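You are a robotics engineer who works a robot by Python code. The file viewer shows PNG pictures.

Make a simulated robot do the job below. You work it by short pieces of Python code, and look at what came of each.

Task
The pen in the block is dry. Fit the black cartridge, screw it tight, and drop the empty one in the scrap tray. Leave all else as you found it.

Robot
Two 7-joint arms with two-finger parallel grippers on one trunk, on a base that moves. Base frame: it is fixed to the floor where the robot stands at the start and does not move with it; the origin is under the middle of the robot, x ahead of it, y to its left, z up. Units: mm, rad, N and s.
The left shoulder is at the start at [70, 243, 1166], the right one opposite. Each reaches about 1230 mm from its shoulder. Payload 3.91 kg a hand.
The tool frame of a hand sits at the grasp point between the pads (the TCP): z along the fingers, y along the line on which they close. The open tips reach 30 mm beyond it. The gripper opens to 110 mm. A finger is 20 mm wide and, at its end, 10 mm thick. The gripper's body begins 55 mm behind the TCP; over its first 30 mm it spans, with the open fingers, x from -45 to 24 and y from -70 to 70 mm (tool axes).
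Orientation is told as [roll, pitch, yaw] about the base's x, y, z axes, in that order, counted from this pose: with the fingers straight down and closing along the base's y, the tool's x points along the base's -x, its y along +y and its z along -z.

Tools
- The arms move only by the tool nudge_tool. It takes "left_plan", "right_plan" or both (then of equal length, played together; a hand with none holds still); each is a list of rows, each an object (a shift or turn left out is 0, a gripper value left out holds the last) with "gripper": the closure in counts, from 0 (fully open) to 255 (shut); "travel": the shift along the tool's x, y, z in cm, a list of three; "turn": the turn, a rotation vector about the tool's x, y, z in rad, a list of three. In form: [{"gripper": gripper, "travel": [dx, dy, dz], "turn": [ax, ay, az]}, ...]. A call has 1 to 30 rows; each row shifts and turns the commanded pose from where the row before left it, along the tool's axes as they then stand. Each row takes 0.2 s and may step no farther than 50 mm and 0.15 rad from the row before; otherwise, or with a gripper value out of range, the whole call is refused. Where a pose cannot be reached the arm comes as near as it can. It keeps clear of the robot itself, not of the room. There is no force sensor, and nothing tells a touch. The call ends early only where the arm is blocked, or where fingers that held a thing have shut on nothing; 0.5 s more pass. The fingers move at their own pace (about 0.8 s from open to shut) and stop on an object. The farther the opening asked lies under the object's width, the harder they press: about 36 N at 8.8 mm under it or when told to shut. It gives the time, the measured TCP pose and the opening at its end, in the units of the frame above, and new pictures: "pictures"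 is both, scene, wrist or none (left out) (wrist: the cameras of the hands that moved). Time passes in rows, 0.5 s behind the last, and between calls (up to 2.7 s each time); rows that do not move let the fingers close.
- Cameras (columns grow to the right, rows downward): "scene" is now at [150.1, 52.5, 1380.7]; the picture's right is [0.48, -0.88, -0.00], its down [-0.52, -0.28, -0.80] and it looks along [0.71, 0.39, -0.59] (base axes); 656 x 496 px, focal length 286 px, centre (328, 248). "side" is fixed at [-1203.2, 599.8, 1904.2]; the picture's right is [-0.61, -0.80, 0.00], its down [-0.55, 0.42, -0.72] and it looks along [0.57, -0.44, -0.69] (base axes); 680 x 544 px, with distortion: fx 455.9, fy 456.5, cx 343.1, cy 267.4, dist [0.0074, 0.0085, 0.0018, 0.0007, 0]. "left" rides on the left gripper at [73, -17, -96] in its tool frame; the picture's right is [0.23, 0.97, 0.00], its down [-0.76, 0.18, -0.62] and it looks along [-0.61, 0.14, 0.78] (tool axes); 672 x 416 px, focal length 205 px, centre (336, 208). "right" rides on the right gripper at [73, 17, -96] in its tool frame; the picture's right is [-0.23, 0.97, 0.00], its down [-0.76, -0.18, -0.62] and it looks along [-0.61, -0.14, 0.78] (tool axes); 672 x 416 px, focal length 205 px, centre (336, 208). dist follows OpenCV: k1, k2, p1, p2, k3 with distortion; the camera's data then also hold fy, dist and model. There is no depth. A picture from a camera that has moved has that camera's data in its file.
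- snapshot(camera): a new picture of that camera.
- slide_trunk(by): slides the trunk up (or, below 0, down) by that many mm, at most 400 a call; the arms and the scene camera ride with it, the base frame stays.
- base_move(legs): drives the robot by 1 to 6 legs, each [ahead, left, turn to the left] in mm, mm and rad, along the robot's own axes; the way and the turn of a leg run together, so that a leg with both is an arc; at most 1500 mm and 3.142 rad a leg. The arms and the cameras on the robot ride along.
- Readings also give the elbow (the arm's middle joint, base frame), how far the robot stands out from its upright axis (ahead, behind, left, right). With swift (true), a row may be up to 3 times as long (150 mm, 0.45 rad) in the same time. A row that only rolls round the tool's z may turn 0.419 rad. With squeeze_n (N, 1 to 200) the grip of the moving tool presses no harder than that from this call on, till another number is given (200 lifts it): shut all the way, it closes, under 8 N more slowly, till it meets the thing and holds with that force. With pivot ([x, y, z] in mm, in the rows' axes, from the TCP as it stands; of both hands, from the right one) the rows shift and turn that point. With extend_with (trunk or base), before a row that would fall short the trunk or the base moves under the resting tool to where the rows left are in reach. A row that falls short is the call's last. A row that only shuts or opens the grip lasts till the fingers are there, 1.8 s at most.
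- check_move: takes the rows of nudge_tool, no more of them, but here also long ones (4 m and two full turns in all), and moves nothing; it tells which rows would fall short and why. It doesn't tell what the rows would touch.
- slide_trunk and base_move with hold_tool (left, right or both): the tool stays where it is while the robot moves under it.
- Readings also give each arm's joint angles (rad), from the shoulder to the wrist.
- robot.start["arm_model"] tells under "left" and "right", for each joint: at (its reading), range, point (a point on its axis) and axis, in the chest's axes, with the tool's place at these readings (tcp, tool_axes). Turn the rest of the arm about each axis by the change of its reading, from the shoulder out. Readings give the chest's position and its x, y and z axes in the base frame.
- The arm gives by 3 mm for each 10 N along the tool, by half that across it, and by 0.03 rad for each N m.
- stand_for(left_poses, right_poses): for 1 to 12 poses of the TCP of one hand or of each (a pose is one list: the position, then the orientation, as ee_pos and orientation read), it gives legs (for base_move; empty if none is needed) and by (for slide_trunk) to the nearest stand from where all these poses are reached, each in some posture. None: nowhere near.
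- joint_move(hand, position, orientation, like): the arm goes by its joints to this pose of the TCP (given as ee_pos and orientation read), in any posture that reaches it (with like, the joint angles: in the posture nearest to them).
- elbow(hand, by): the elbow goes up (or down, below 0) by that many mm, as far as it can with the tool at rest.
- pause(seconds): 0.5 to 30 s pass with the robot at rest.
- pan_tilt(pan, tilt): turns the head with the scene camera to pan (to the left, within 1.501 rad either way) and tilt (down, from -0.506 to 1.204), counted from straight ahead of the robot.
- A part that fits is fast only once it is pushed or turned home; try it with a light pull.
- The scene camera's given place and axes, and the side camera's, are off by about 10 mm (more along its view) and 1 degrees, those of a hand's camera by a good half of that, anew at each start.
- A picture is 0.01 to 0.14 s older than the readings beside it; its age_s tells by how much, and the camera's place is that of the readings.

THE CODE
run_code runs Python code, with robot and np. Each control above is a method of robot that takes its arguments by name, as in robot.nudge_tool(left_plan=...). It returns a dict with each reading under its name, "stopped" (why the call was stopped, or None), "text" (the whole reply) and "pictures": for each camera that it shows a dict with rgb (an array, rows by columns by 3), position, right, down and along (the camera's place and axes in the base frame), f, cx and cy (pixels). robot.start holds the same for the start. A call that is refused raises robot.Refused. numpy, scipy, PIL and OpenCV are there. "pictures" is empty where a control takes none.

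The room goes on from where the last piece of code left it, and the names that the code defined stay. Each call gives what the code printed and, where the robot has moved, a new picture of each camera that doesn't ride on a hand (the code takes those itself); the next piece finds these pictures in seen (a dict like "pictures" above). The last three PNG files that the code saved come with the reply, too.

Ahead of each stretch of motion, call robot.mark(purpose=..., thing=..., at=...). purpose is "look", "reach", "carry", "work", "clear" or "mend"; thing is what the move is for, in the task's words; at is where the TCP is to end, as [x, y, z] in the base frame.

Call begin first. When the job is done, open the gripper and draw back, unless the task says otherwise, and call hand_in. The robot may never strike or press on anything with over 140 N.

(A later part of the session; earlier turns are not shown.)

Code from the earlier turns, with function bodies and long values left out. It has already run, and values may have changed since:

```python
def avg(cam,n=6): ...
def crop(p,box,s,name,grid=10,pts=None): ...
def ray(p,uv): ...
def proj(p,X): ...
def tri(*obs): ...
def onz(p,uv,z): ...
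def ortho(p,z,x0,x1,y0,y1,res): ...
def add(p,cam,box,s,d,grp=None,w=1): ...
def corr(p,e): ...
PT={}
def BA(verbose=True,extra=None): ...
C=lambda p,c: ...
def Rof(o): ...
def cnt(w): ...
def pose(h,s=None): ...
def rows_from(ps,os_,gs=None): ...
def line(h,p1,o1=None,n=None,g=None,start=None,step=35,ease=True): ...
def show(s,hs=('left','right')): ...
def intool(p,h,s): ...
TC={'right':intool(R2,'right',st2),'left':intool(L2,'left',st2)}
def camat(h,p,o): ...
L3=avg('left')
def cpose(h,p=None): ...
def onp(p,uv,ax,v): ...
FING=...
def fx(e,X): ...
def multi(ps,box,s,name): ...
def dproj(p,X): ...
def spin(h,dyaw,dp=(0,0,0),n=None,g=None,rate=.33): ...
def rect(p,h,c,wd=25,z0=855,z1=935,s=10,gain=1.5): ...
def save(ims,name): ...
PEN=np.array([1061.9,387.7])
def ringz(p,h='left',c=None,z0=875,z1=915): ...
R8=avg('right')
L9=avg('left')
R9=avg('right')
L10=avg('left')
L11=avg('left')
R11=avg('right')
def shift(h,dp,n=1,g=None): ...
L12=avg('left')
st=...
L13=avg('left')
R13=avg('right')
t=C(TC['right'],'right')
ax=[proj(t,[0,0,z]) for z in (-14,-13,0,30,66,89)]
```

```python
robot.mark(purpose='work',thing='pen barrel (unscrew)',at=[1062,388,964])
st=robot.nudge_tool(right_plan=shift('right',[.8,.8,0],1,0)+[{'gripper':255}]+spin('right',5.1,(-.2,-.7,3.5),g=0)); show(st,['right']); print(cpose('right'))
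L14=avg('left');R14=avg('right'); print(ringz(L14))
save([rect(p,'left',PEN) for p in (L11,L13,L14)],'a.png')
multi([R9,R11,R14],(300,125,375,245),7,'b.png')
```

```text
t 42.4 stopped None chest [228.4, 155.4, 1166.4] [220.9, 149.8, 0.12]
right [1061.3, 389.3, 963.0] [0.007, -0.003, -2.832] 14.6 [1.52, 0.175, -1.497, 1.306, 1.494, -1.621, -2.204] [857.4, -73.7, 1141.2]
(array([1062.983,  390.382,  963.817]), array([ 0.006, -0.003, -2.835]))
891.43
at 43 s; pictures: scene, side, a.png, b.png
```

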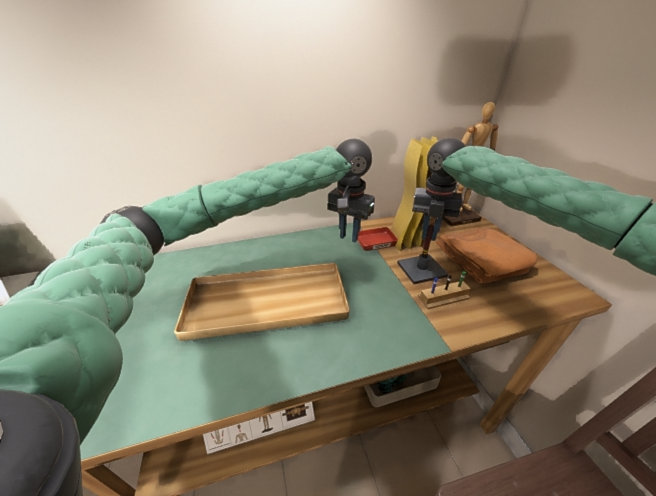

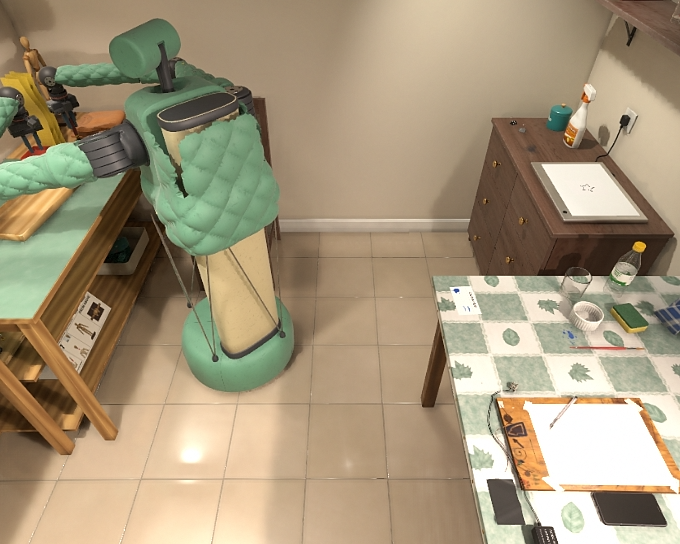

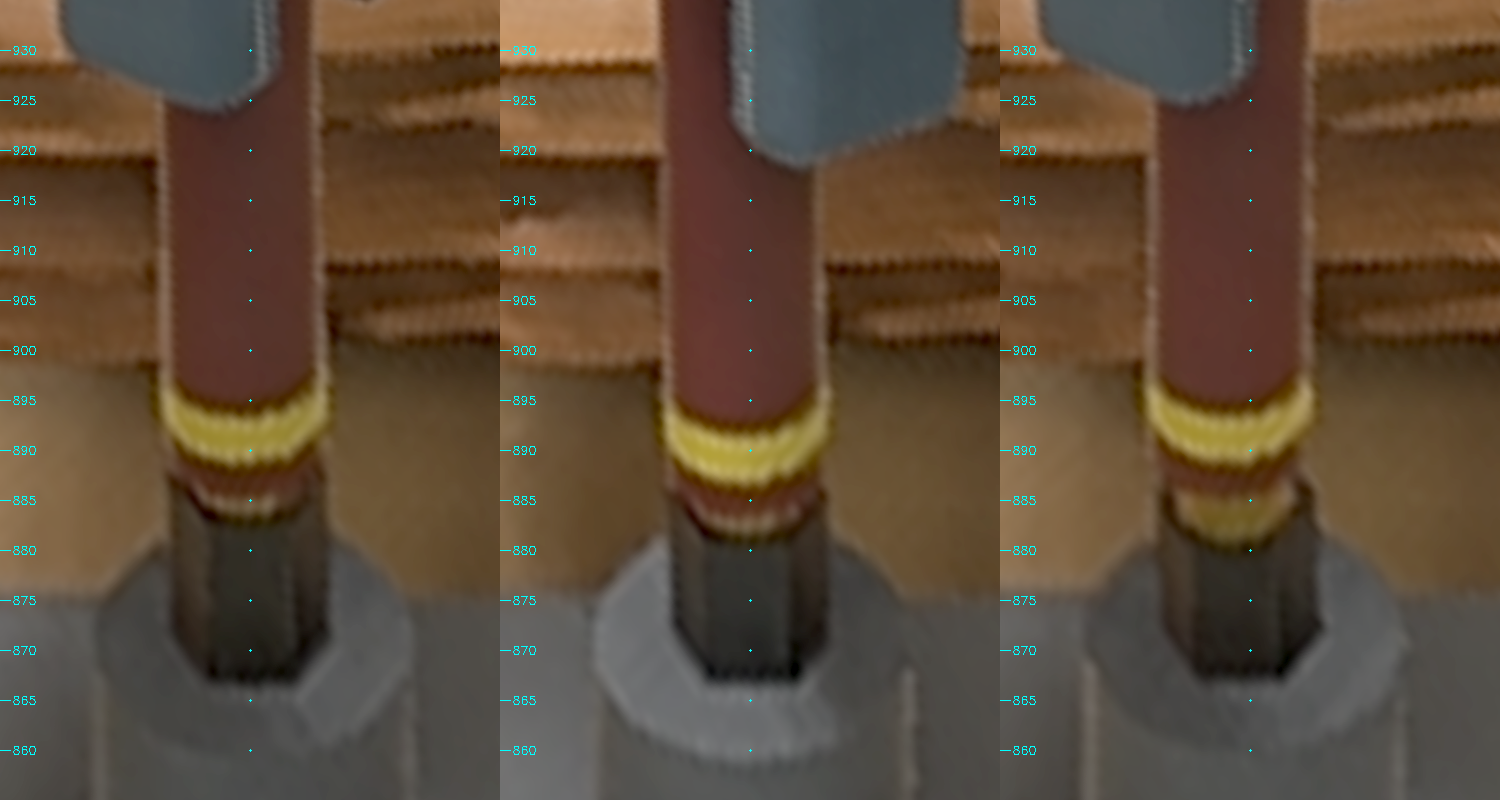

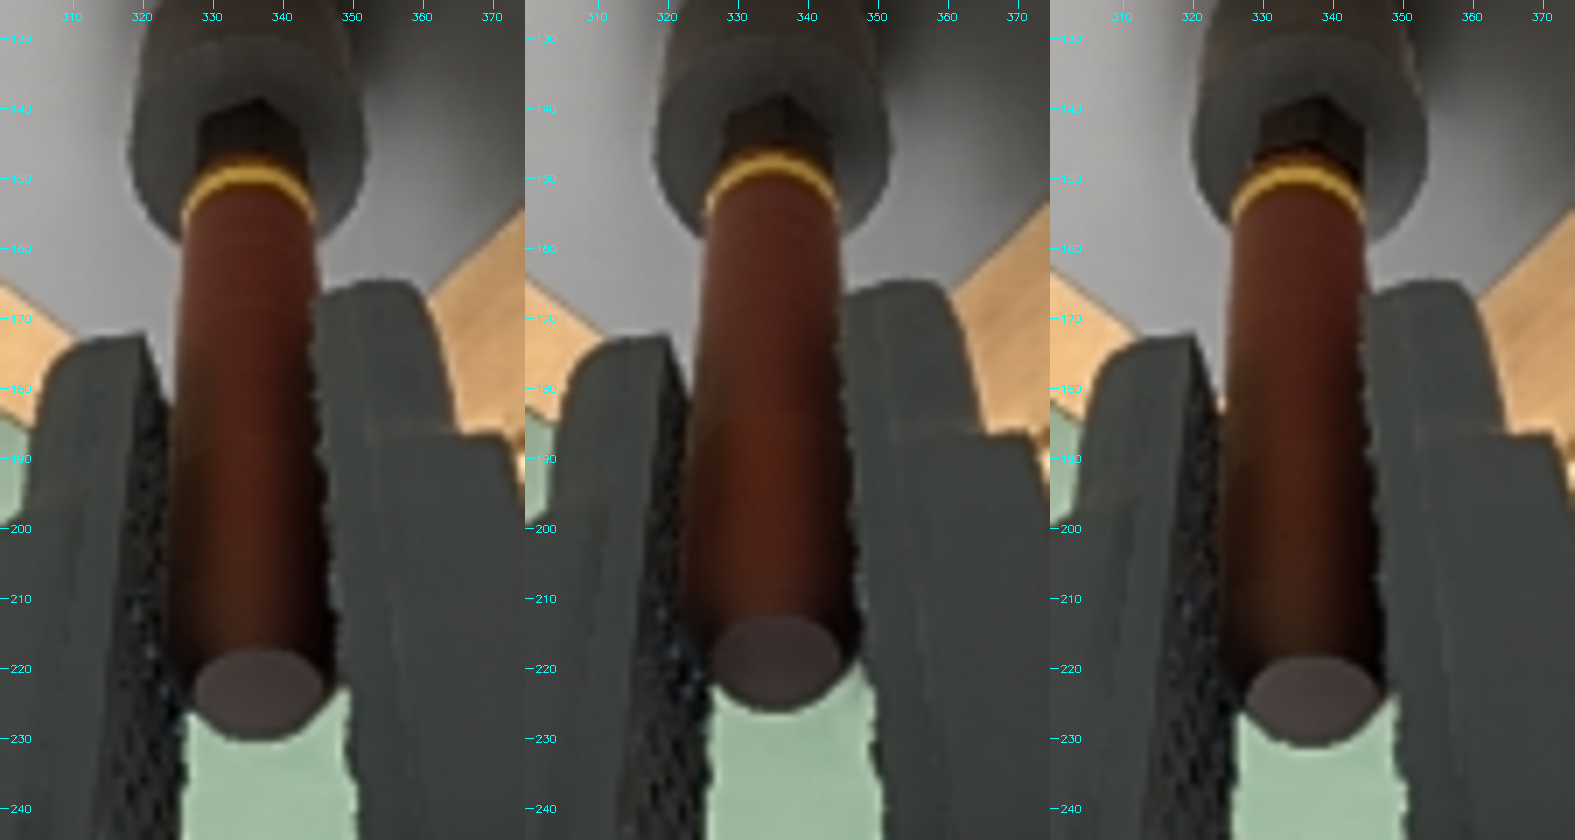

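```python
robot.mark(purpose='carry',thing='pen barrel (lift off)',at=[1062,388,1035])
st=robot.nudge_tool(right_plan=shift('right',[-.3,-1.3,5],1,0)+shift('right',[0,0,15],2,0)); show(st,['right']); print(cpose('right'))
L15=avg('left');R15=avg('right')
save([rect(p,'left',PEN) for p in (L14,L15)],'a.png')
```

```text
t 43.4 stopped None chest [228.3, 155.4, 1166.5] [220.9, 149.8, 0.12]
right [1060.1, 387.9, 984.2] [0.006, -0.003, -2.833] 14.6 [1.534, 0.178, -1.48, 1.312, 1.504, -1.641, -2.199] [861.8, -79.3, 1150.5]
(array([1061.203,  388.72 ,  983.73 ]), array([ 0.006, -0.   , -2.836]))
at 43 s; pictures: scene, side, a.png
```

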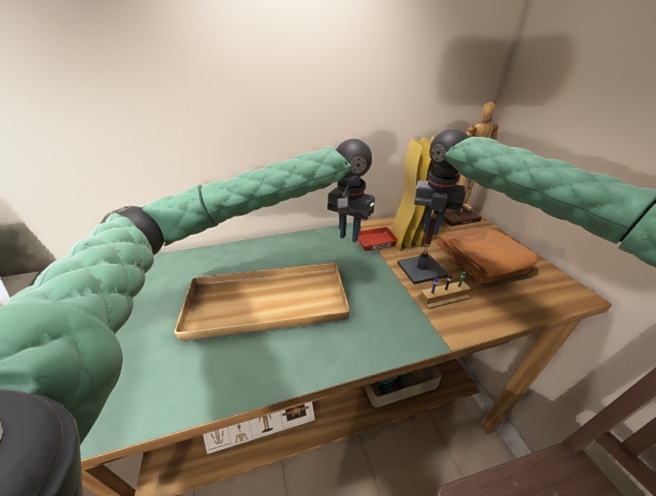

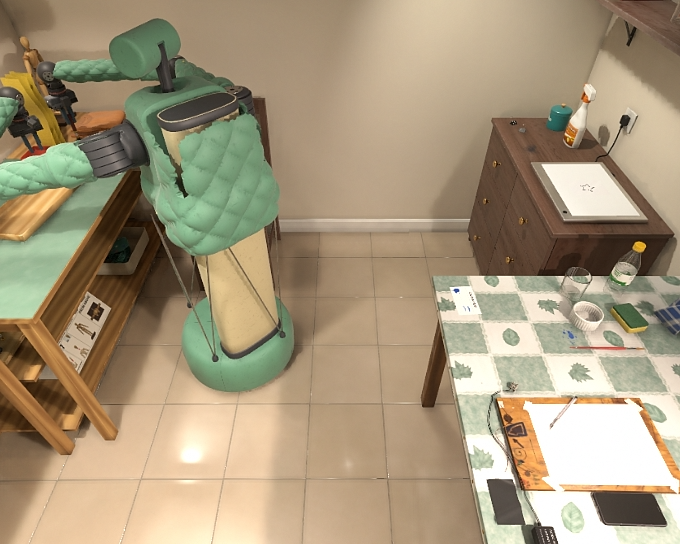

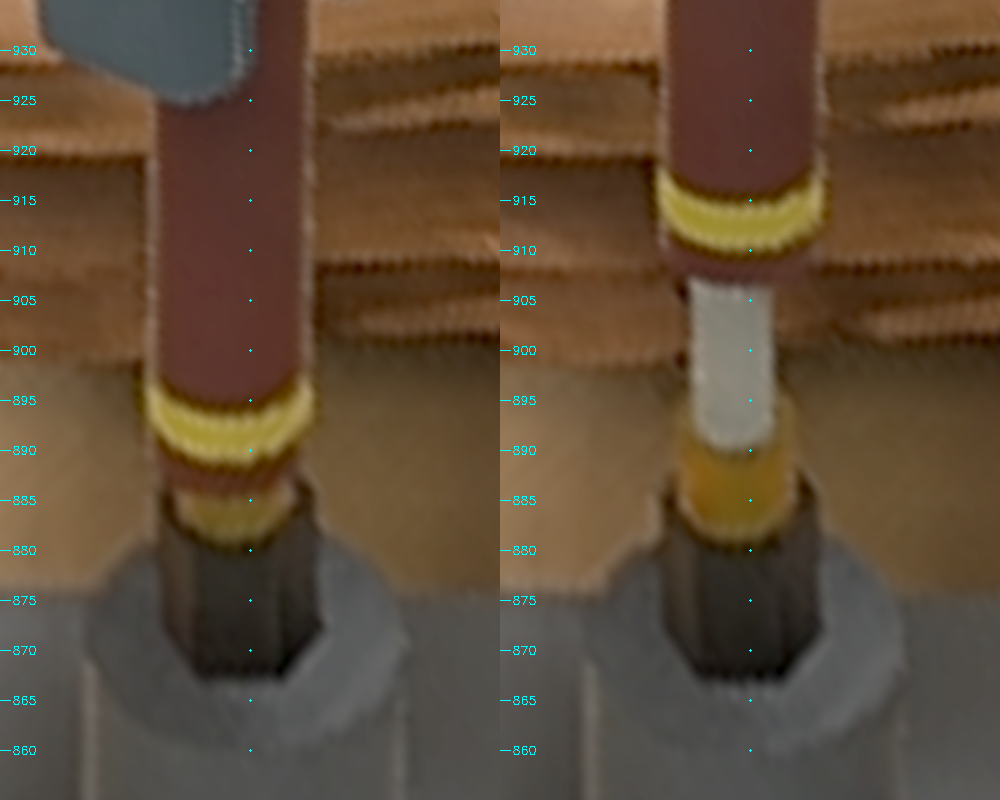

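```python
st=robot.nudge_tool(right_plan=shift('right',[0,0,50],4,0)); show(st,['right']); print(cpose('right'))
L16=avg('left');R16=avg('right'); st16=st
save([rect(p,'left',PEN,z0=855,z1=985,s=8) for p in (L15,L16)],'a.png')
crop(R16,(260,30,410,240),5,'b.png',pts=[proj(C(R16,'right'),x) for x in PT.values()])
multi([L3,L16],(20,110,240,280),3.5,'c.png')
```

```text
t 44.7 stopped None chest [228.3, 155.4, 1166.1] [220.9, 149.8, 0.12]
right [1062.1, 387.3, 1034.9] [0.006, -0.003, -2.833] 14.6 [1.585, 0.175, -1.457, 1.306, 1.545, -1.684, -2.199] [856.5, -76.3, 1174.9]
(array([1061.65 ,  388.222, 1032.555]), array([ 0.006, -0.002, -2.836]))
at 45 s; pictures: scene, side, a.png, b.png, c.png
```

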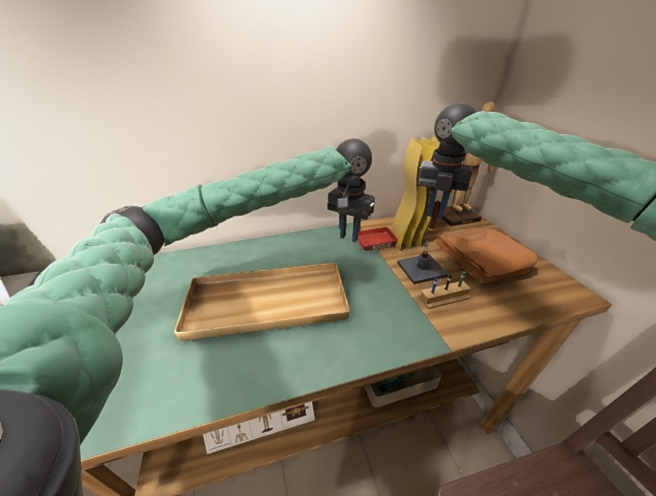

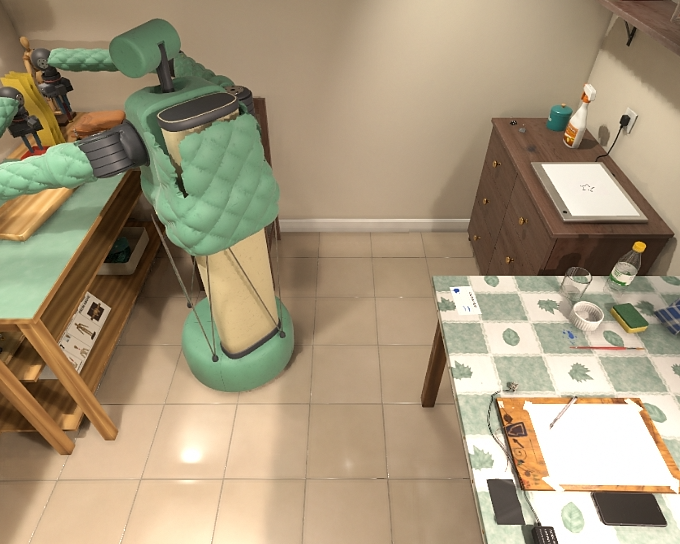

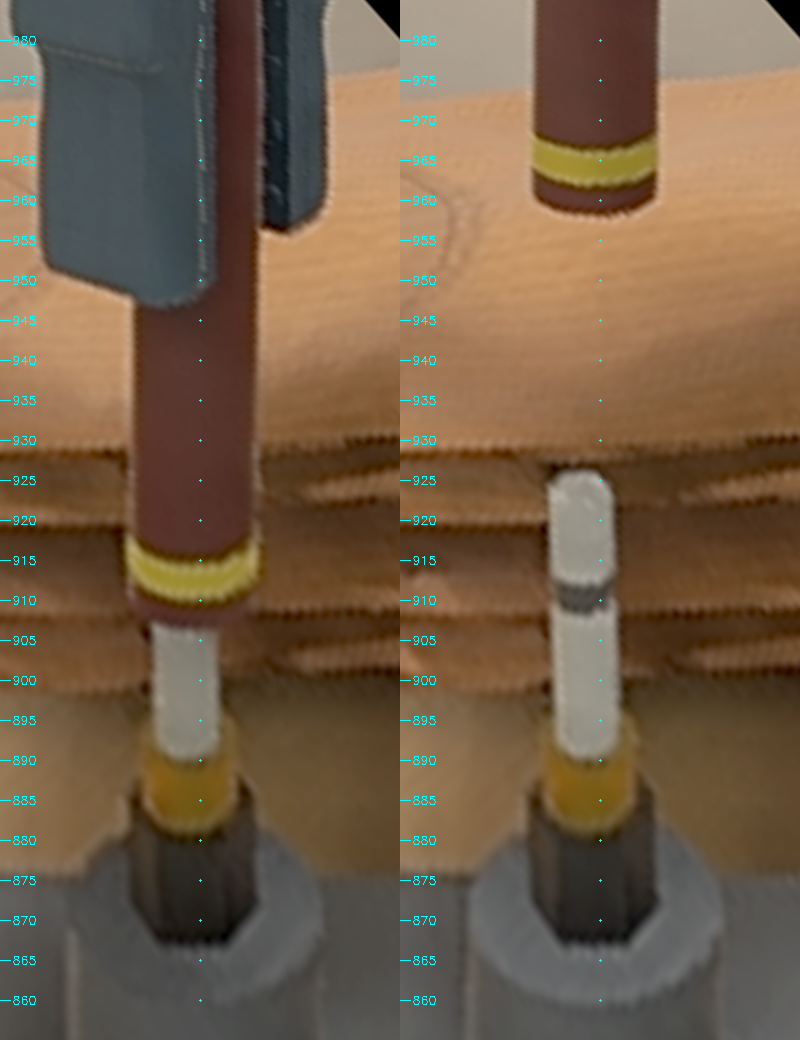

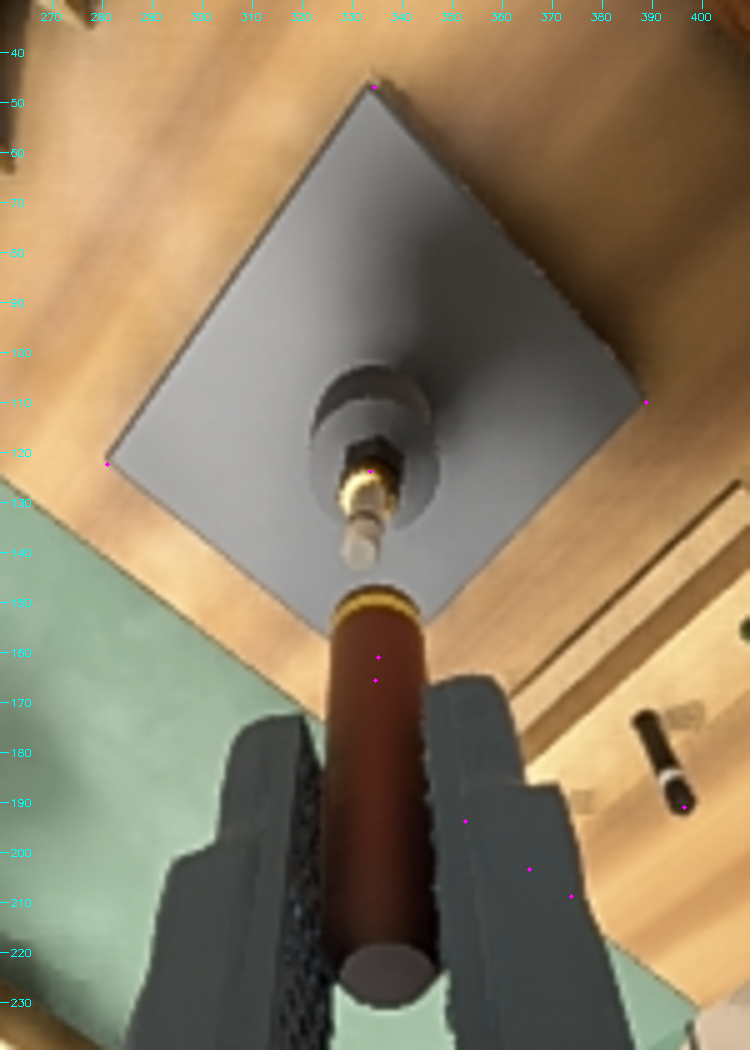

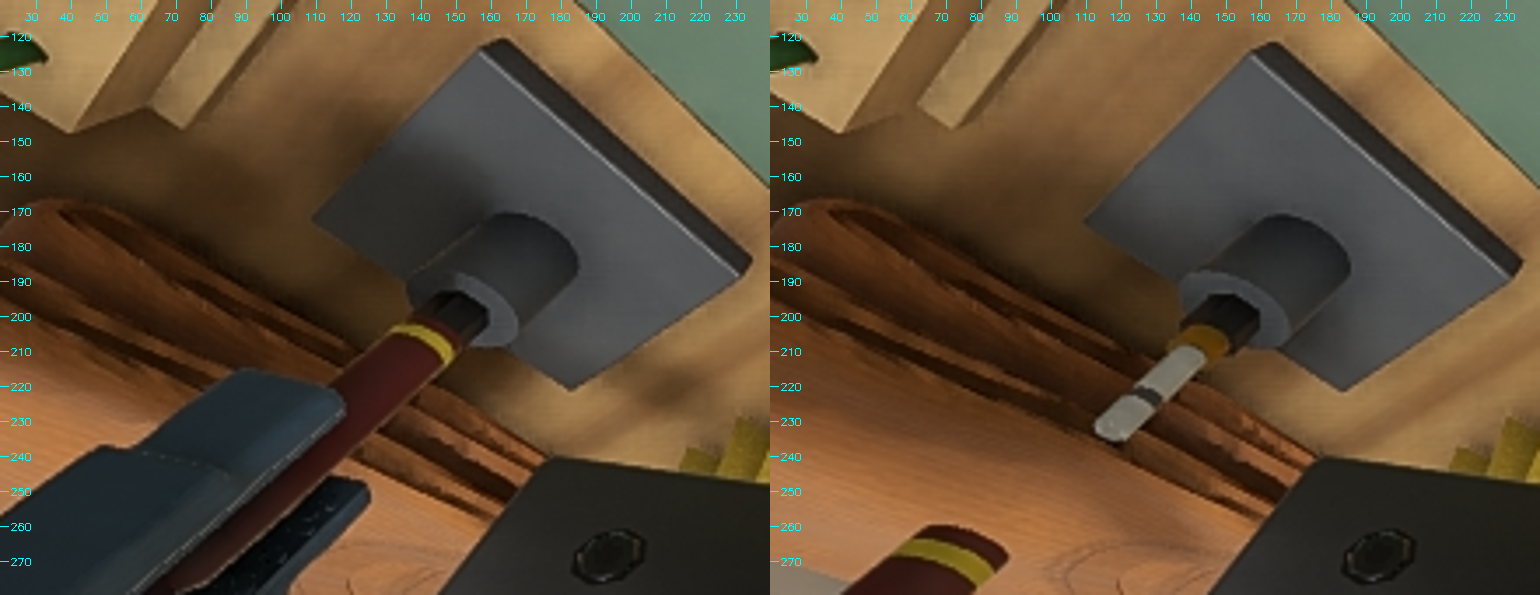

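```python
X,r=tri((C(R16,'right'),(331.7,139.5)),(C(L16,'left'),(116.5,233))); print(X,r)
rr=line('right',[1175,205,985],n=10,g=0); ll=line('left',[X[0]-.5,X[1],970],[0,0,.12],n=10,g=26)
print(robot.check_move(right_plan=rr,left_plan=ll)['text'])
print(proj(camat('right',[1175,205,985],[0,0,3.45]),[[1062,388,892],[1062,388,950],[990,299,880]]))
robot.mark(purpose='reach',thing='empty cartridge',at=[1063,389,970])
st=robot.nudge_tool(right_plan=rr,left_plan=ll); show(st); print(cpose('left'),cpose('right'))
L17=avg('left');R17=avg('right'); st17=st
crop(L17,(220,40,420,260),5,'a.png',pts=[proj(C(L17,'left'),x) for x in PT.values()])
crop(R17,(0,0,672,416),2,'b.png',grid=50,pts=[proj(C(R17,'right'),x) for x in PT.values()])
save([rect(R17,'right',PEN,z0=855,z1=985,s=8),rect(L17,'left',PEN,z0=855,z1=985,s=8)],'c.png')
```

```text
[1062.38   390.321  924.878] [[-0.1, -0.1], [-0.2, -0.1]]
every row is in reach
[[178.458 223.88 ]
 [144.216 263.316]
 [262.94  256.461]]
t 47.2 stopped None chest [232.0, 152.0, 1164.8] [220.9, 149.8, 0.12]
left [1063.1, 388.4, 969.2] [0.005, -0.001, 0.12] 25.5 [1.325, 0.567, -1.199, 1.562, 1.34, -1.798, 0.927] [688.9, 712.7, 1061.9]
right [1173.0, 206.6, 983.1] [0.006, -0.003, -2.835] 14.6 [1.538, 0.38, -1.477, 1.236, 1.503, -1.635, -2.477] [845.5, -185.6, 1152.7]
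(array([1063.081,  388.915,  969.607]), array([ 0.003, -0.002,  0.121])) (array([1172.648,  205.373,  981.776]), array([ 0.006, -0.001, -2.837]))
at 47 s; pictures: scene, side, a.png, b.png, c.png
```

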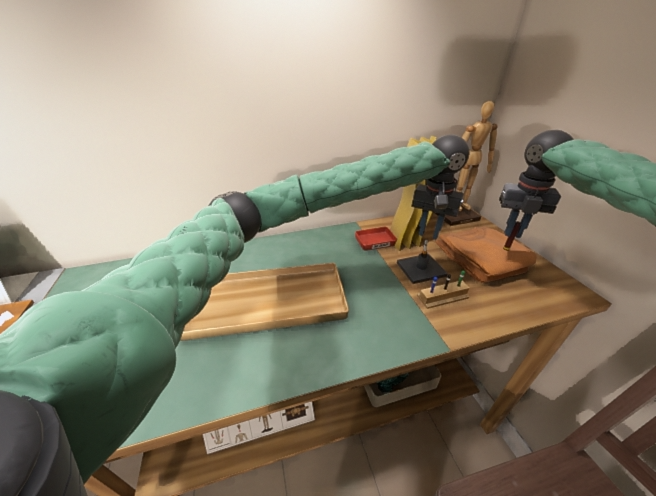

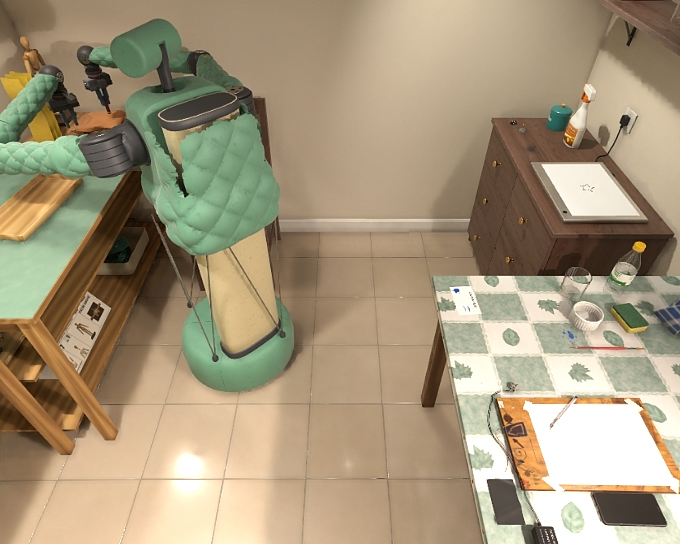

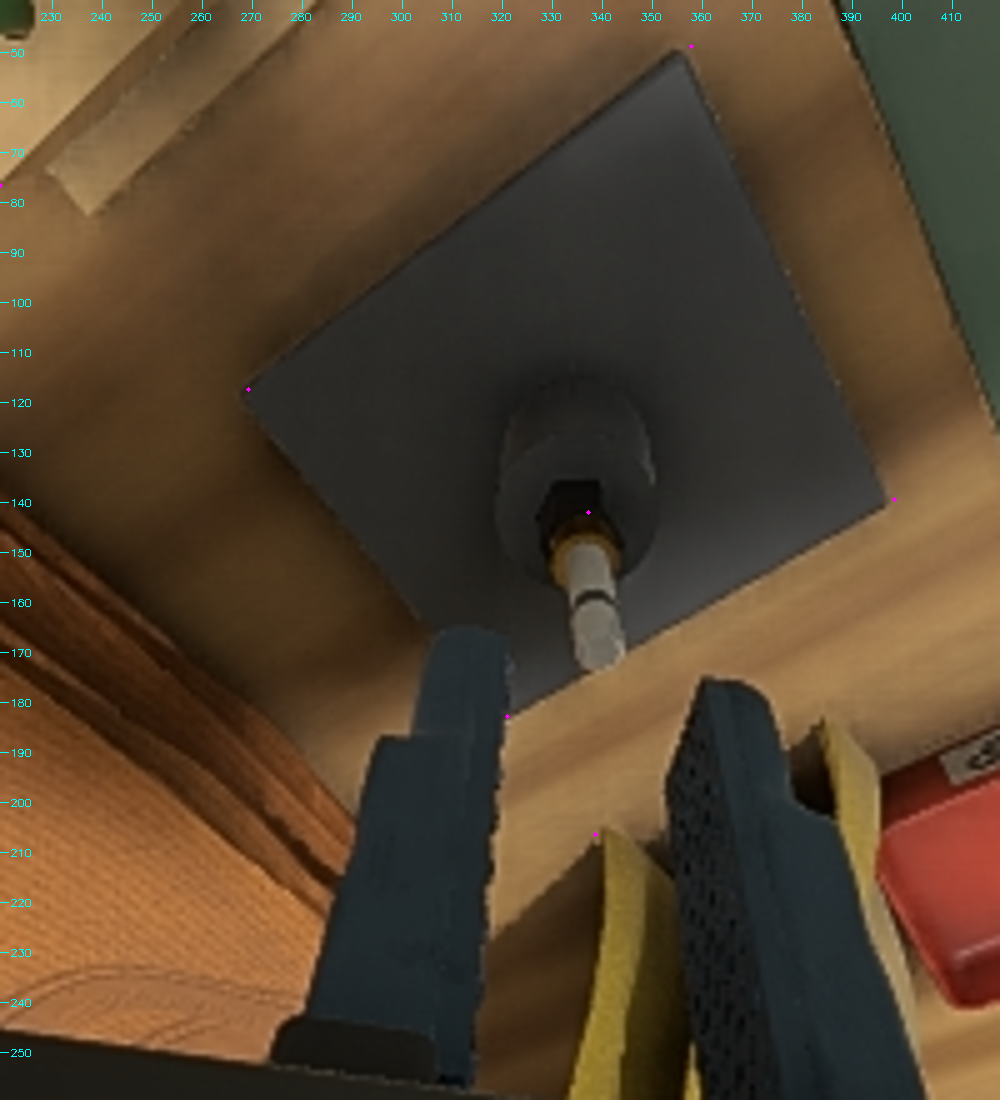

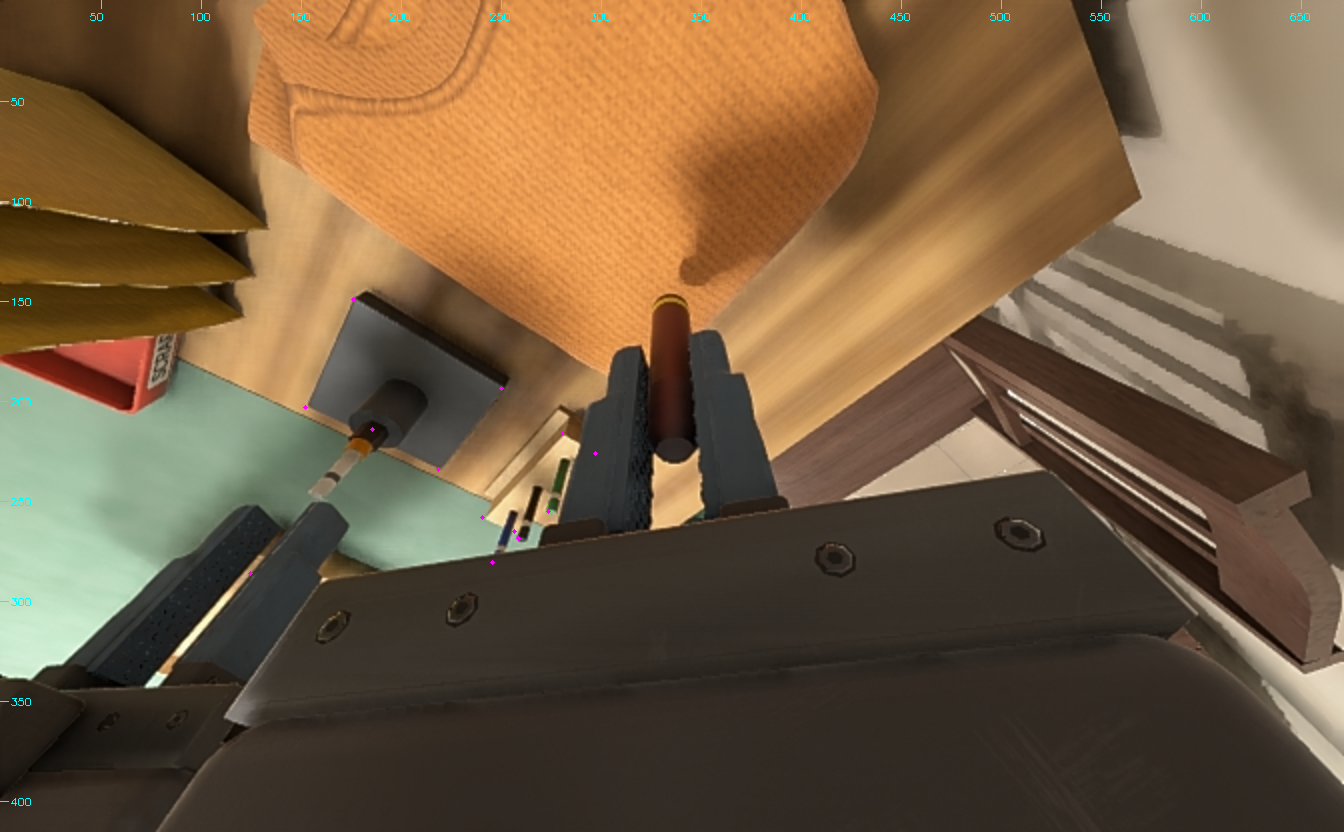

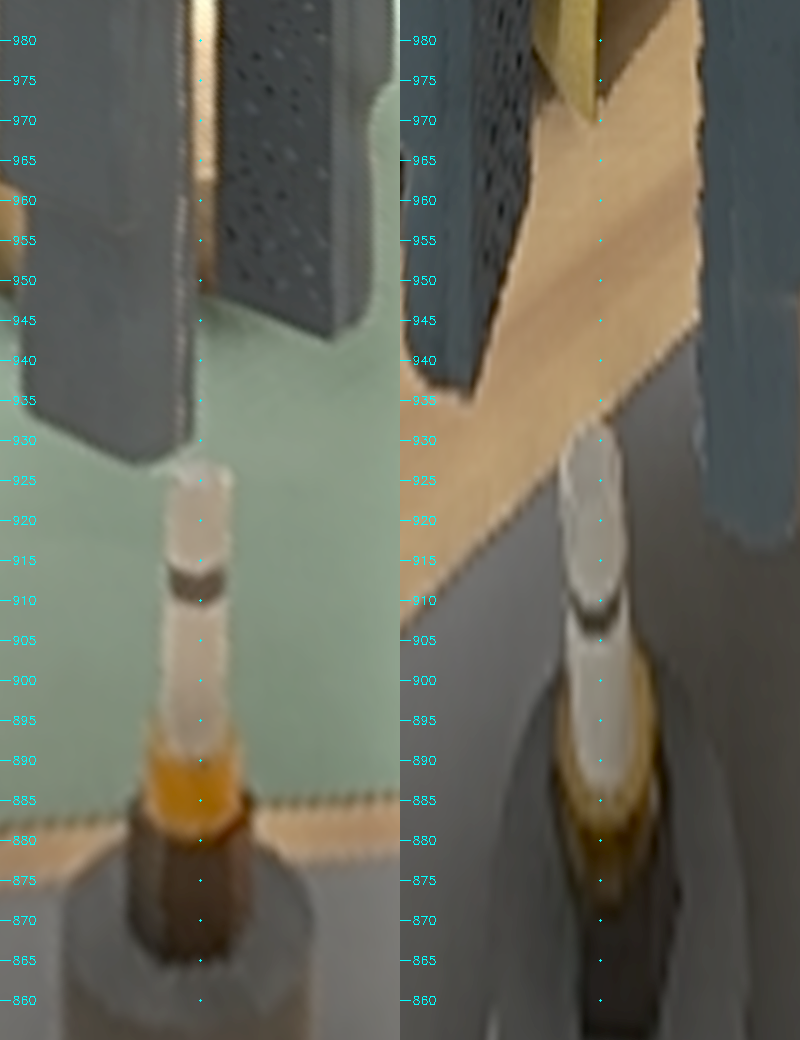

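```python
def px(box,s,X,Y): return np.array([box[0]+X/s-.5,box[1]+Y/s-.5])
b=(220,40)
FING+=[('left',[10,12.85,30],px(b,5,701,678)),('left',[-10,12.85,30],px(b,5,665,783)),('left',[10,-12.85,30],px(b,5,503,634)),
('left',[10,-55,30],px((0,0),2,517,311)),('left',[10,55,30],px((0,0),2,833,374)),('left',[-10,55,30],px((0,0),2,808,412))]
add(L17,'left',b,5,dict(qFL=(682,55),qFR=(242,397),qBL=(887,505)))
add(R16,'right',(260,30),5,dict(qBR=(370,88),qFR=(645,402),qBL=(107,458)))
add(L16,'left',(20,110),3.5,dict(qFL=(1251-770,52),qFR=(1084-770,220),qBL=(1509-770,279),qBR=(1343-770,392)))
add(R17,'right',(0,0),2,dict(qFL=(440,468),qFR=(504,388),qBL=(307,407),qBR=(355,298)))
def fx2(e,X): return fx(e,X)+[(X['q'+k]-X['p'+k])/np.array([1.2,1.2,.2]) for k in('FL','FR','BL','BR')]
BA(extra=fx2)
for h,X,uv in FING[9:]: print(X,onp(C(TC[h],h),uv,2,29.7))
tl=C(TC['left'],'left')
print('cart top in tool',onp(tl,px(b,5,601,648),2,969.4-924.7),'mouth',onp(tl,px(b,5,587,566),2,969.4-892.5))
print([proj(tl,[0,0,z]) for z in (8,30,45,65,80)])
crop(L17,(300,120,375,200),12,'a.png')
```

```text
rms 0.2765531338779622 []
left [-1.78  -3.311 -2.168] [-0.586  0.072  0.064] sd [0.487 0.545 0.727]
right [-0.802 -1.007  3.099] [0.294 0.459 0.217] sd [0.393 0.413 0.65 ]
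scene [ 2.527  1.817 17.752] [ 0.989 -0.551 -0.346] sd [3.844 4.045 3.425]
black [989.513 298.572 898.175] [0.426 0.442 0.712]
blue [957.669 322.814 898.424] [0.38  0.424 0.68 ]
green [1021.446  274.578  898.173] [0.405 0.433 0.7  ]
pBL [1048.188  458.274  834.57 ] [0.435 0.399 0.709]
pBR [1134.376  392.195  834.281] [0.482 0.425 0.729]
pFL [988.801 380.868 834.085] [0.392 0.407 0.705]
pFR [1074.623  315.294  834.404] [0.471 0.457 0.73 ]
pentop [1061.548  387.291  970.563] [0.341 0.385 0.624]
qBL [1048.965  458.125  834.611] [0.511 0.476 0.717]
qBR [1134.371  392.851  834.227] [0.505 0.465 0.74 ]
qFL [989.331 380.836 834.056] [0.486 0.463 0.719]
qFR [1074.758  315.151  834.388] [0.454 0.44  0.741]
rBL [948.897 348.306 850.814] [0.374 0.437 0.705]
rBR [1048.935  271.943  850.696] [0.441 0.512 0.76 ]
rFL [930.918 324.188 850.714] [0.413 0.475 0.728]
rFR [1031.102  248.9    850.552] [0.489 0.546 0.767]
sock [1061.828  387.917  870.011] [0.382 0.367 0.717]
[10, 12.85, 30] [ 9.198 13.676 29.7  ]
[-10, 12.85, 30] [-9.442 13.797 29.7  ]
[10, -12.85, 30] [  9.673 -14.633  29.7  ]
[10, -55, 30] [  8.581 -55.725  29.7  ]
[10, 55, 30] [ 9.36  56.673 29.7  ]
[-10, 55, 30] [-9.189 55.421 29.7  ]
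cart top in tool [ 2.744  1.079 44.7  ] mouth [ 1.237 -0.546 76.9  ]
[array([338.041, 200.485]), array([337.696, 182.024]), array([337.503, 171.705]), array([337.285, 160.082]), array([337.146, 152.634])]
at 47 s; pictures: a.png
```

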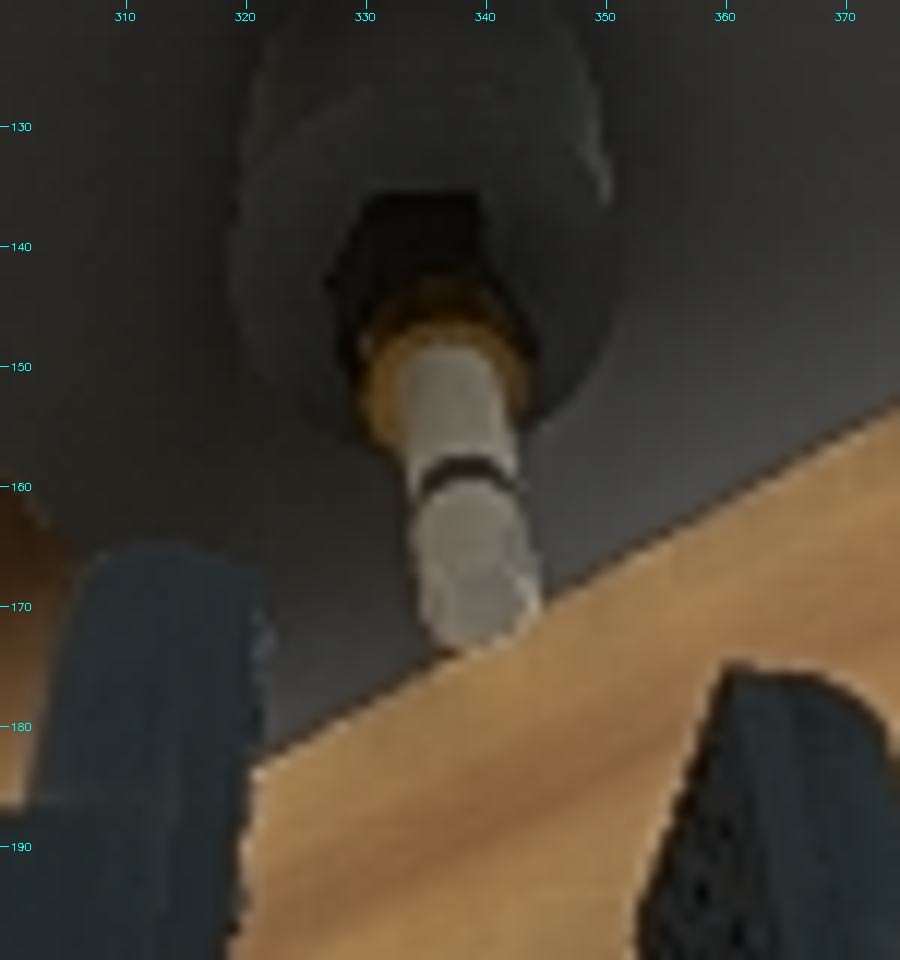

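```python
def tmove(d,n,g):
    w=np.ones(n)
    if n>2: w[0]=w[-1]=.6
    w/=w.sum(); return [{'travel':(np.array(d)/10*u).tolist(),'gripper':int(cnt(g))} for u in w]
robot.mark(purpose='reach',thing='empty cartridge',at=[1062,389,932])
st=robot.nudge_tool(left_plan=tmove([1.4,.1,37],4,26)+[{'gripper':255}],squeeze_n=20); show(st); print(cpose('left'))
L18=avg('left');R18=avg('right')
robot.mark(purpose='work',thing='empty cartridge (pull out)',at=[1062,389,940])
st=robot.nudge_tool(left_plan=tmove([0,0,-7],3,0)); show(st); print(cpose('left'))
L19=avg('left');R19=avg('right')
save([rect(p,'right',PEN) for p in (R17,R18,R19)],'a.png')
multi([L18,L19],(295,125,385,230),8,'b.png')
```

```text
t 49.7 stopped None chest [232.0, 151.7, 1164.9] [220.9, 149.8, 0.12]
left [1060.7, 388.3, 930.9] [0.001, 0.001, 0.119] 6.1 [1.288, 0.572, -1.215, 1.562, 1.319, -1.758, 0.922] [682.4, 716.4, 1045.1]
right [1173.5, 206.8, 983.4] [0.006, -0.003, -2.835] 14.6 [1.538, 0.379, -1.477, 1.234, 1.503, -1.635, -2.477] [845.5, -185.6, 1152.7]
(array([1060.374,  389.088,  931.996]), array([0.   , 0.003, 0.12 ]))
t 50.7 stopped None chest [232.2, 151.9, 1164.9] [220.9, 149.8, 0.12]
left [1061.4, 387.7, 938.7] [0.001, -0.003, 0.118] 6.1 [1.293, 0.572, -1.211, 1.567, 1.319, -1.765, 0.927] [683.5, 716.7, 1049.0]
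right [1173.9, 207.0, 982.3] [0.006, -0.003, -2.833] 14.6 [1.538, 0.379, -1.477, 1.234, 1.503, -1.635, -2.477] [845.5, -185.6, 1152.7]
(array([1059.741,  388.377,  937.715]), array([ 0.003, -0.002,  0.119]))
at 51 s; pictures: scene, side, a.png, b.png
```

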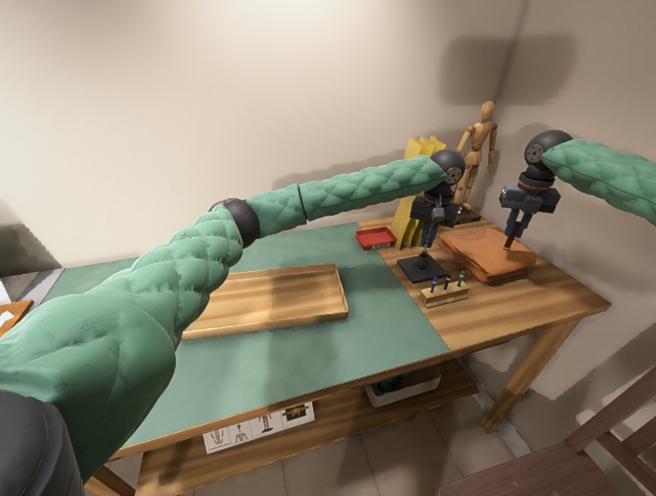

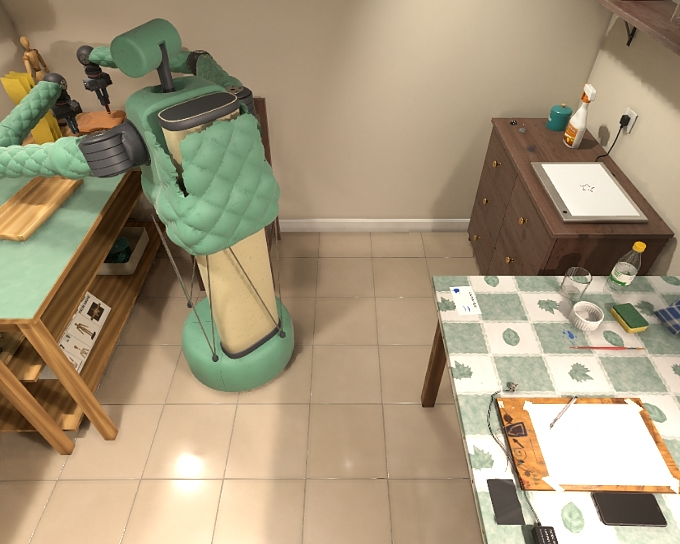

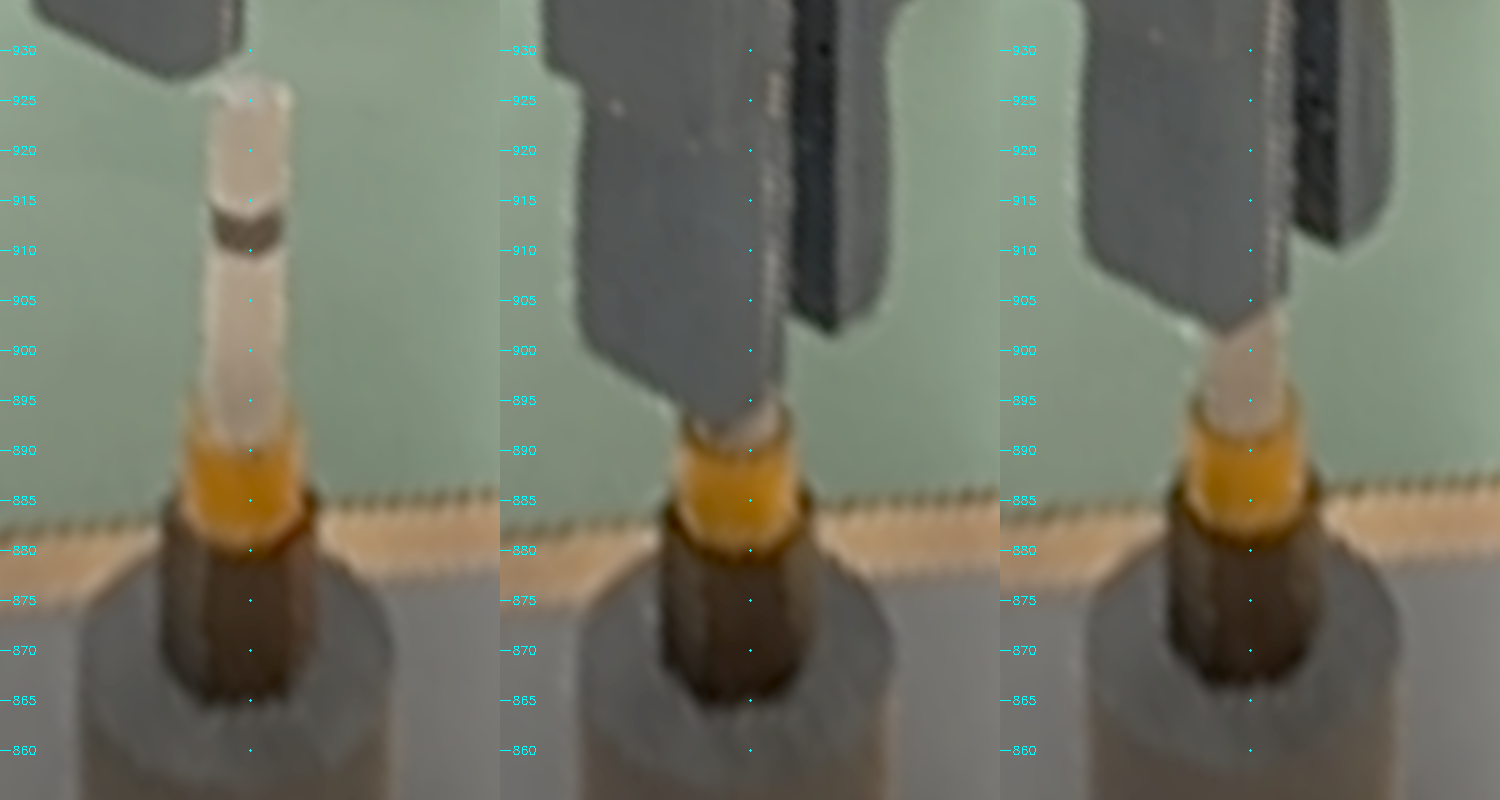

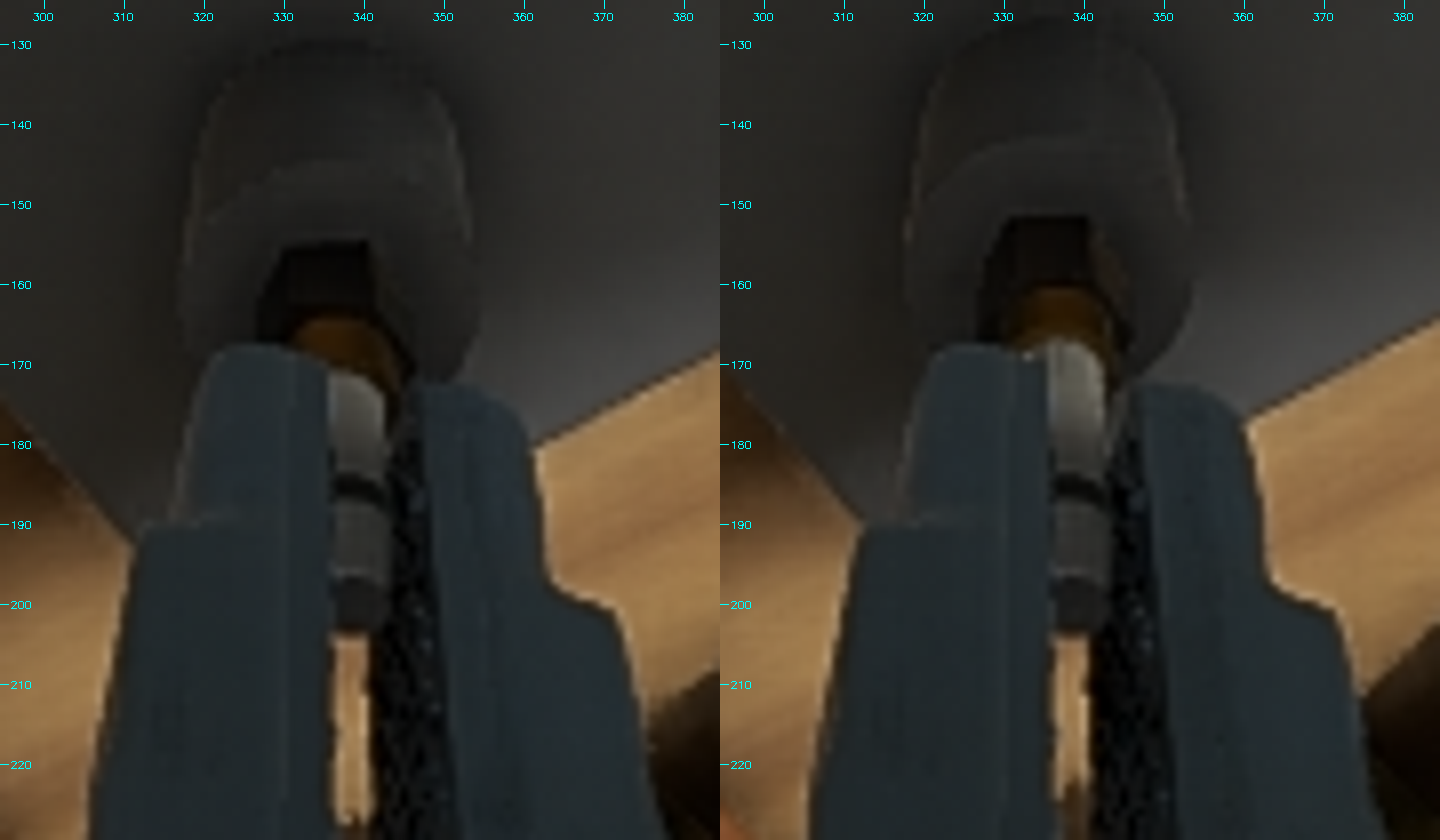

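```python
robot.mark(purpose='work',thing='empty cartridge (pull out)',at=[1061,388,984])
st=robot.nudge_tool(left_plan=tmove([0,0,-45],5,0)); show(st); print(cpose('left'))
L20=avg('left');R20=avg('right')
save([rect(p,'right',PEN,z1=975,s=8) for p in (R19,R20)],'a.png')
multi([L19,L20],(295,115,385,220),8,'b.png')
crop(L20,(0,0,672,416),2,'c.png',grid=50)
```

```text
t 52.2 stopped None chest [232.2, 151.9, 1165.0] [220.9, 149.8, 0.12]
left [1061.9, 388.3, 982.7] [0.002, -0.003, 0.118] 6.1 [1.34, 0.569, -1.196, 1.569, 1.356, -1.808, 0.935] [687.0, 713.3, 1068.1]
right [1173.9, 207.0, 982.2] [0.006, -0.003, -2.833] 14.6 [1.538, 0.379, -1.477, 1.234, 1.503, -1.635, -2.477] [845.5, -185.6, 1152.7]
(array([1059.882,  387.784,  983.274]), array([ 0.003, -0.003,  0.12 ]))
at 52 s; pictures: scene, side, a.png, b.png, c.png
```

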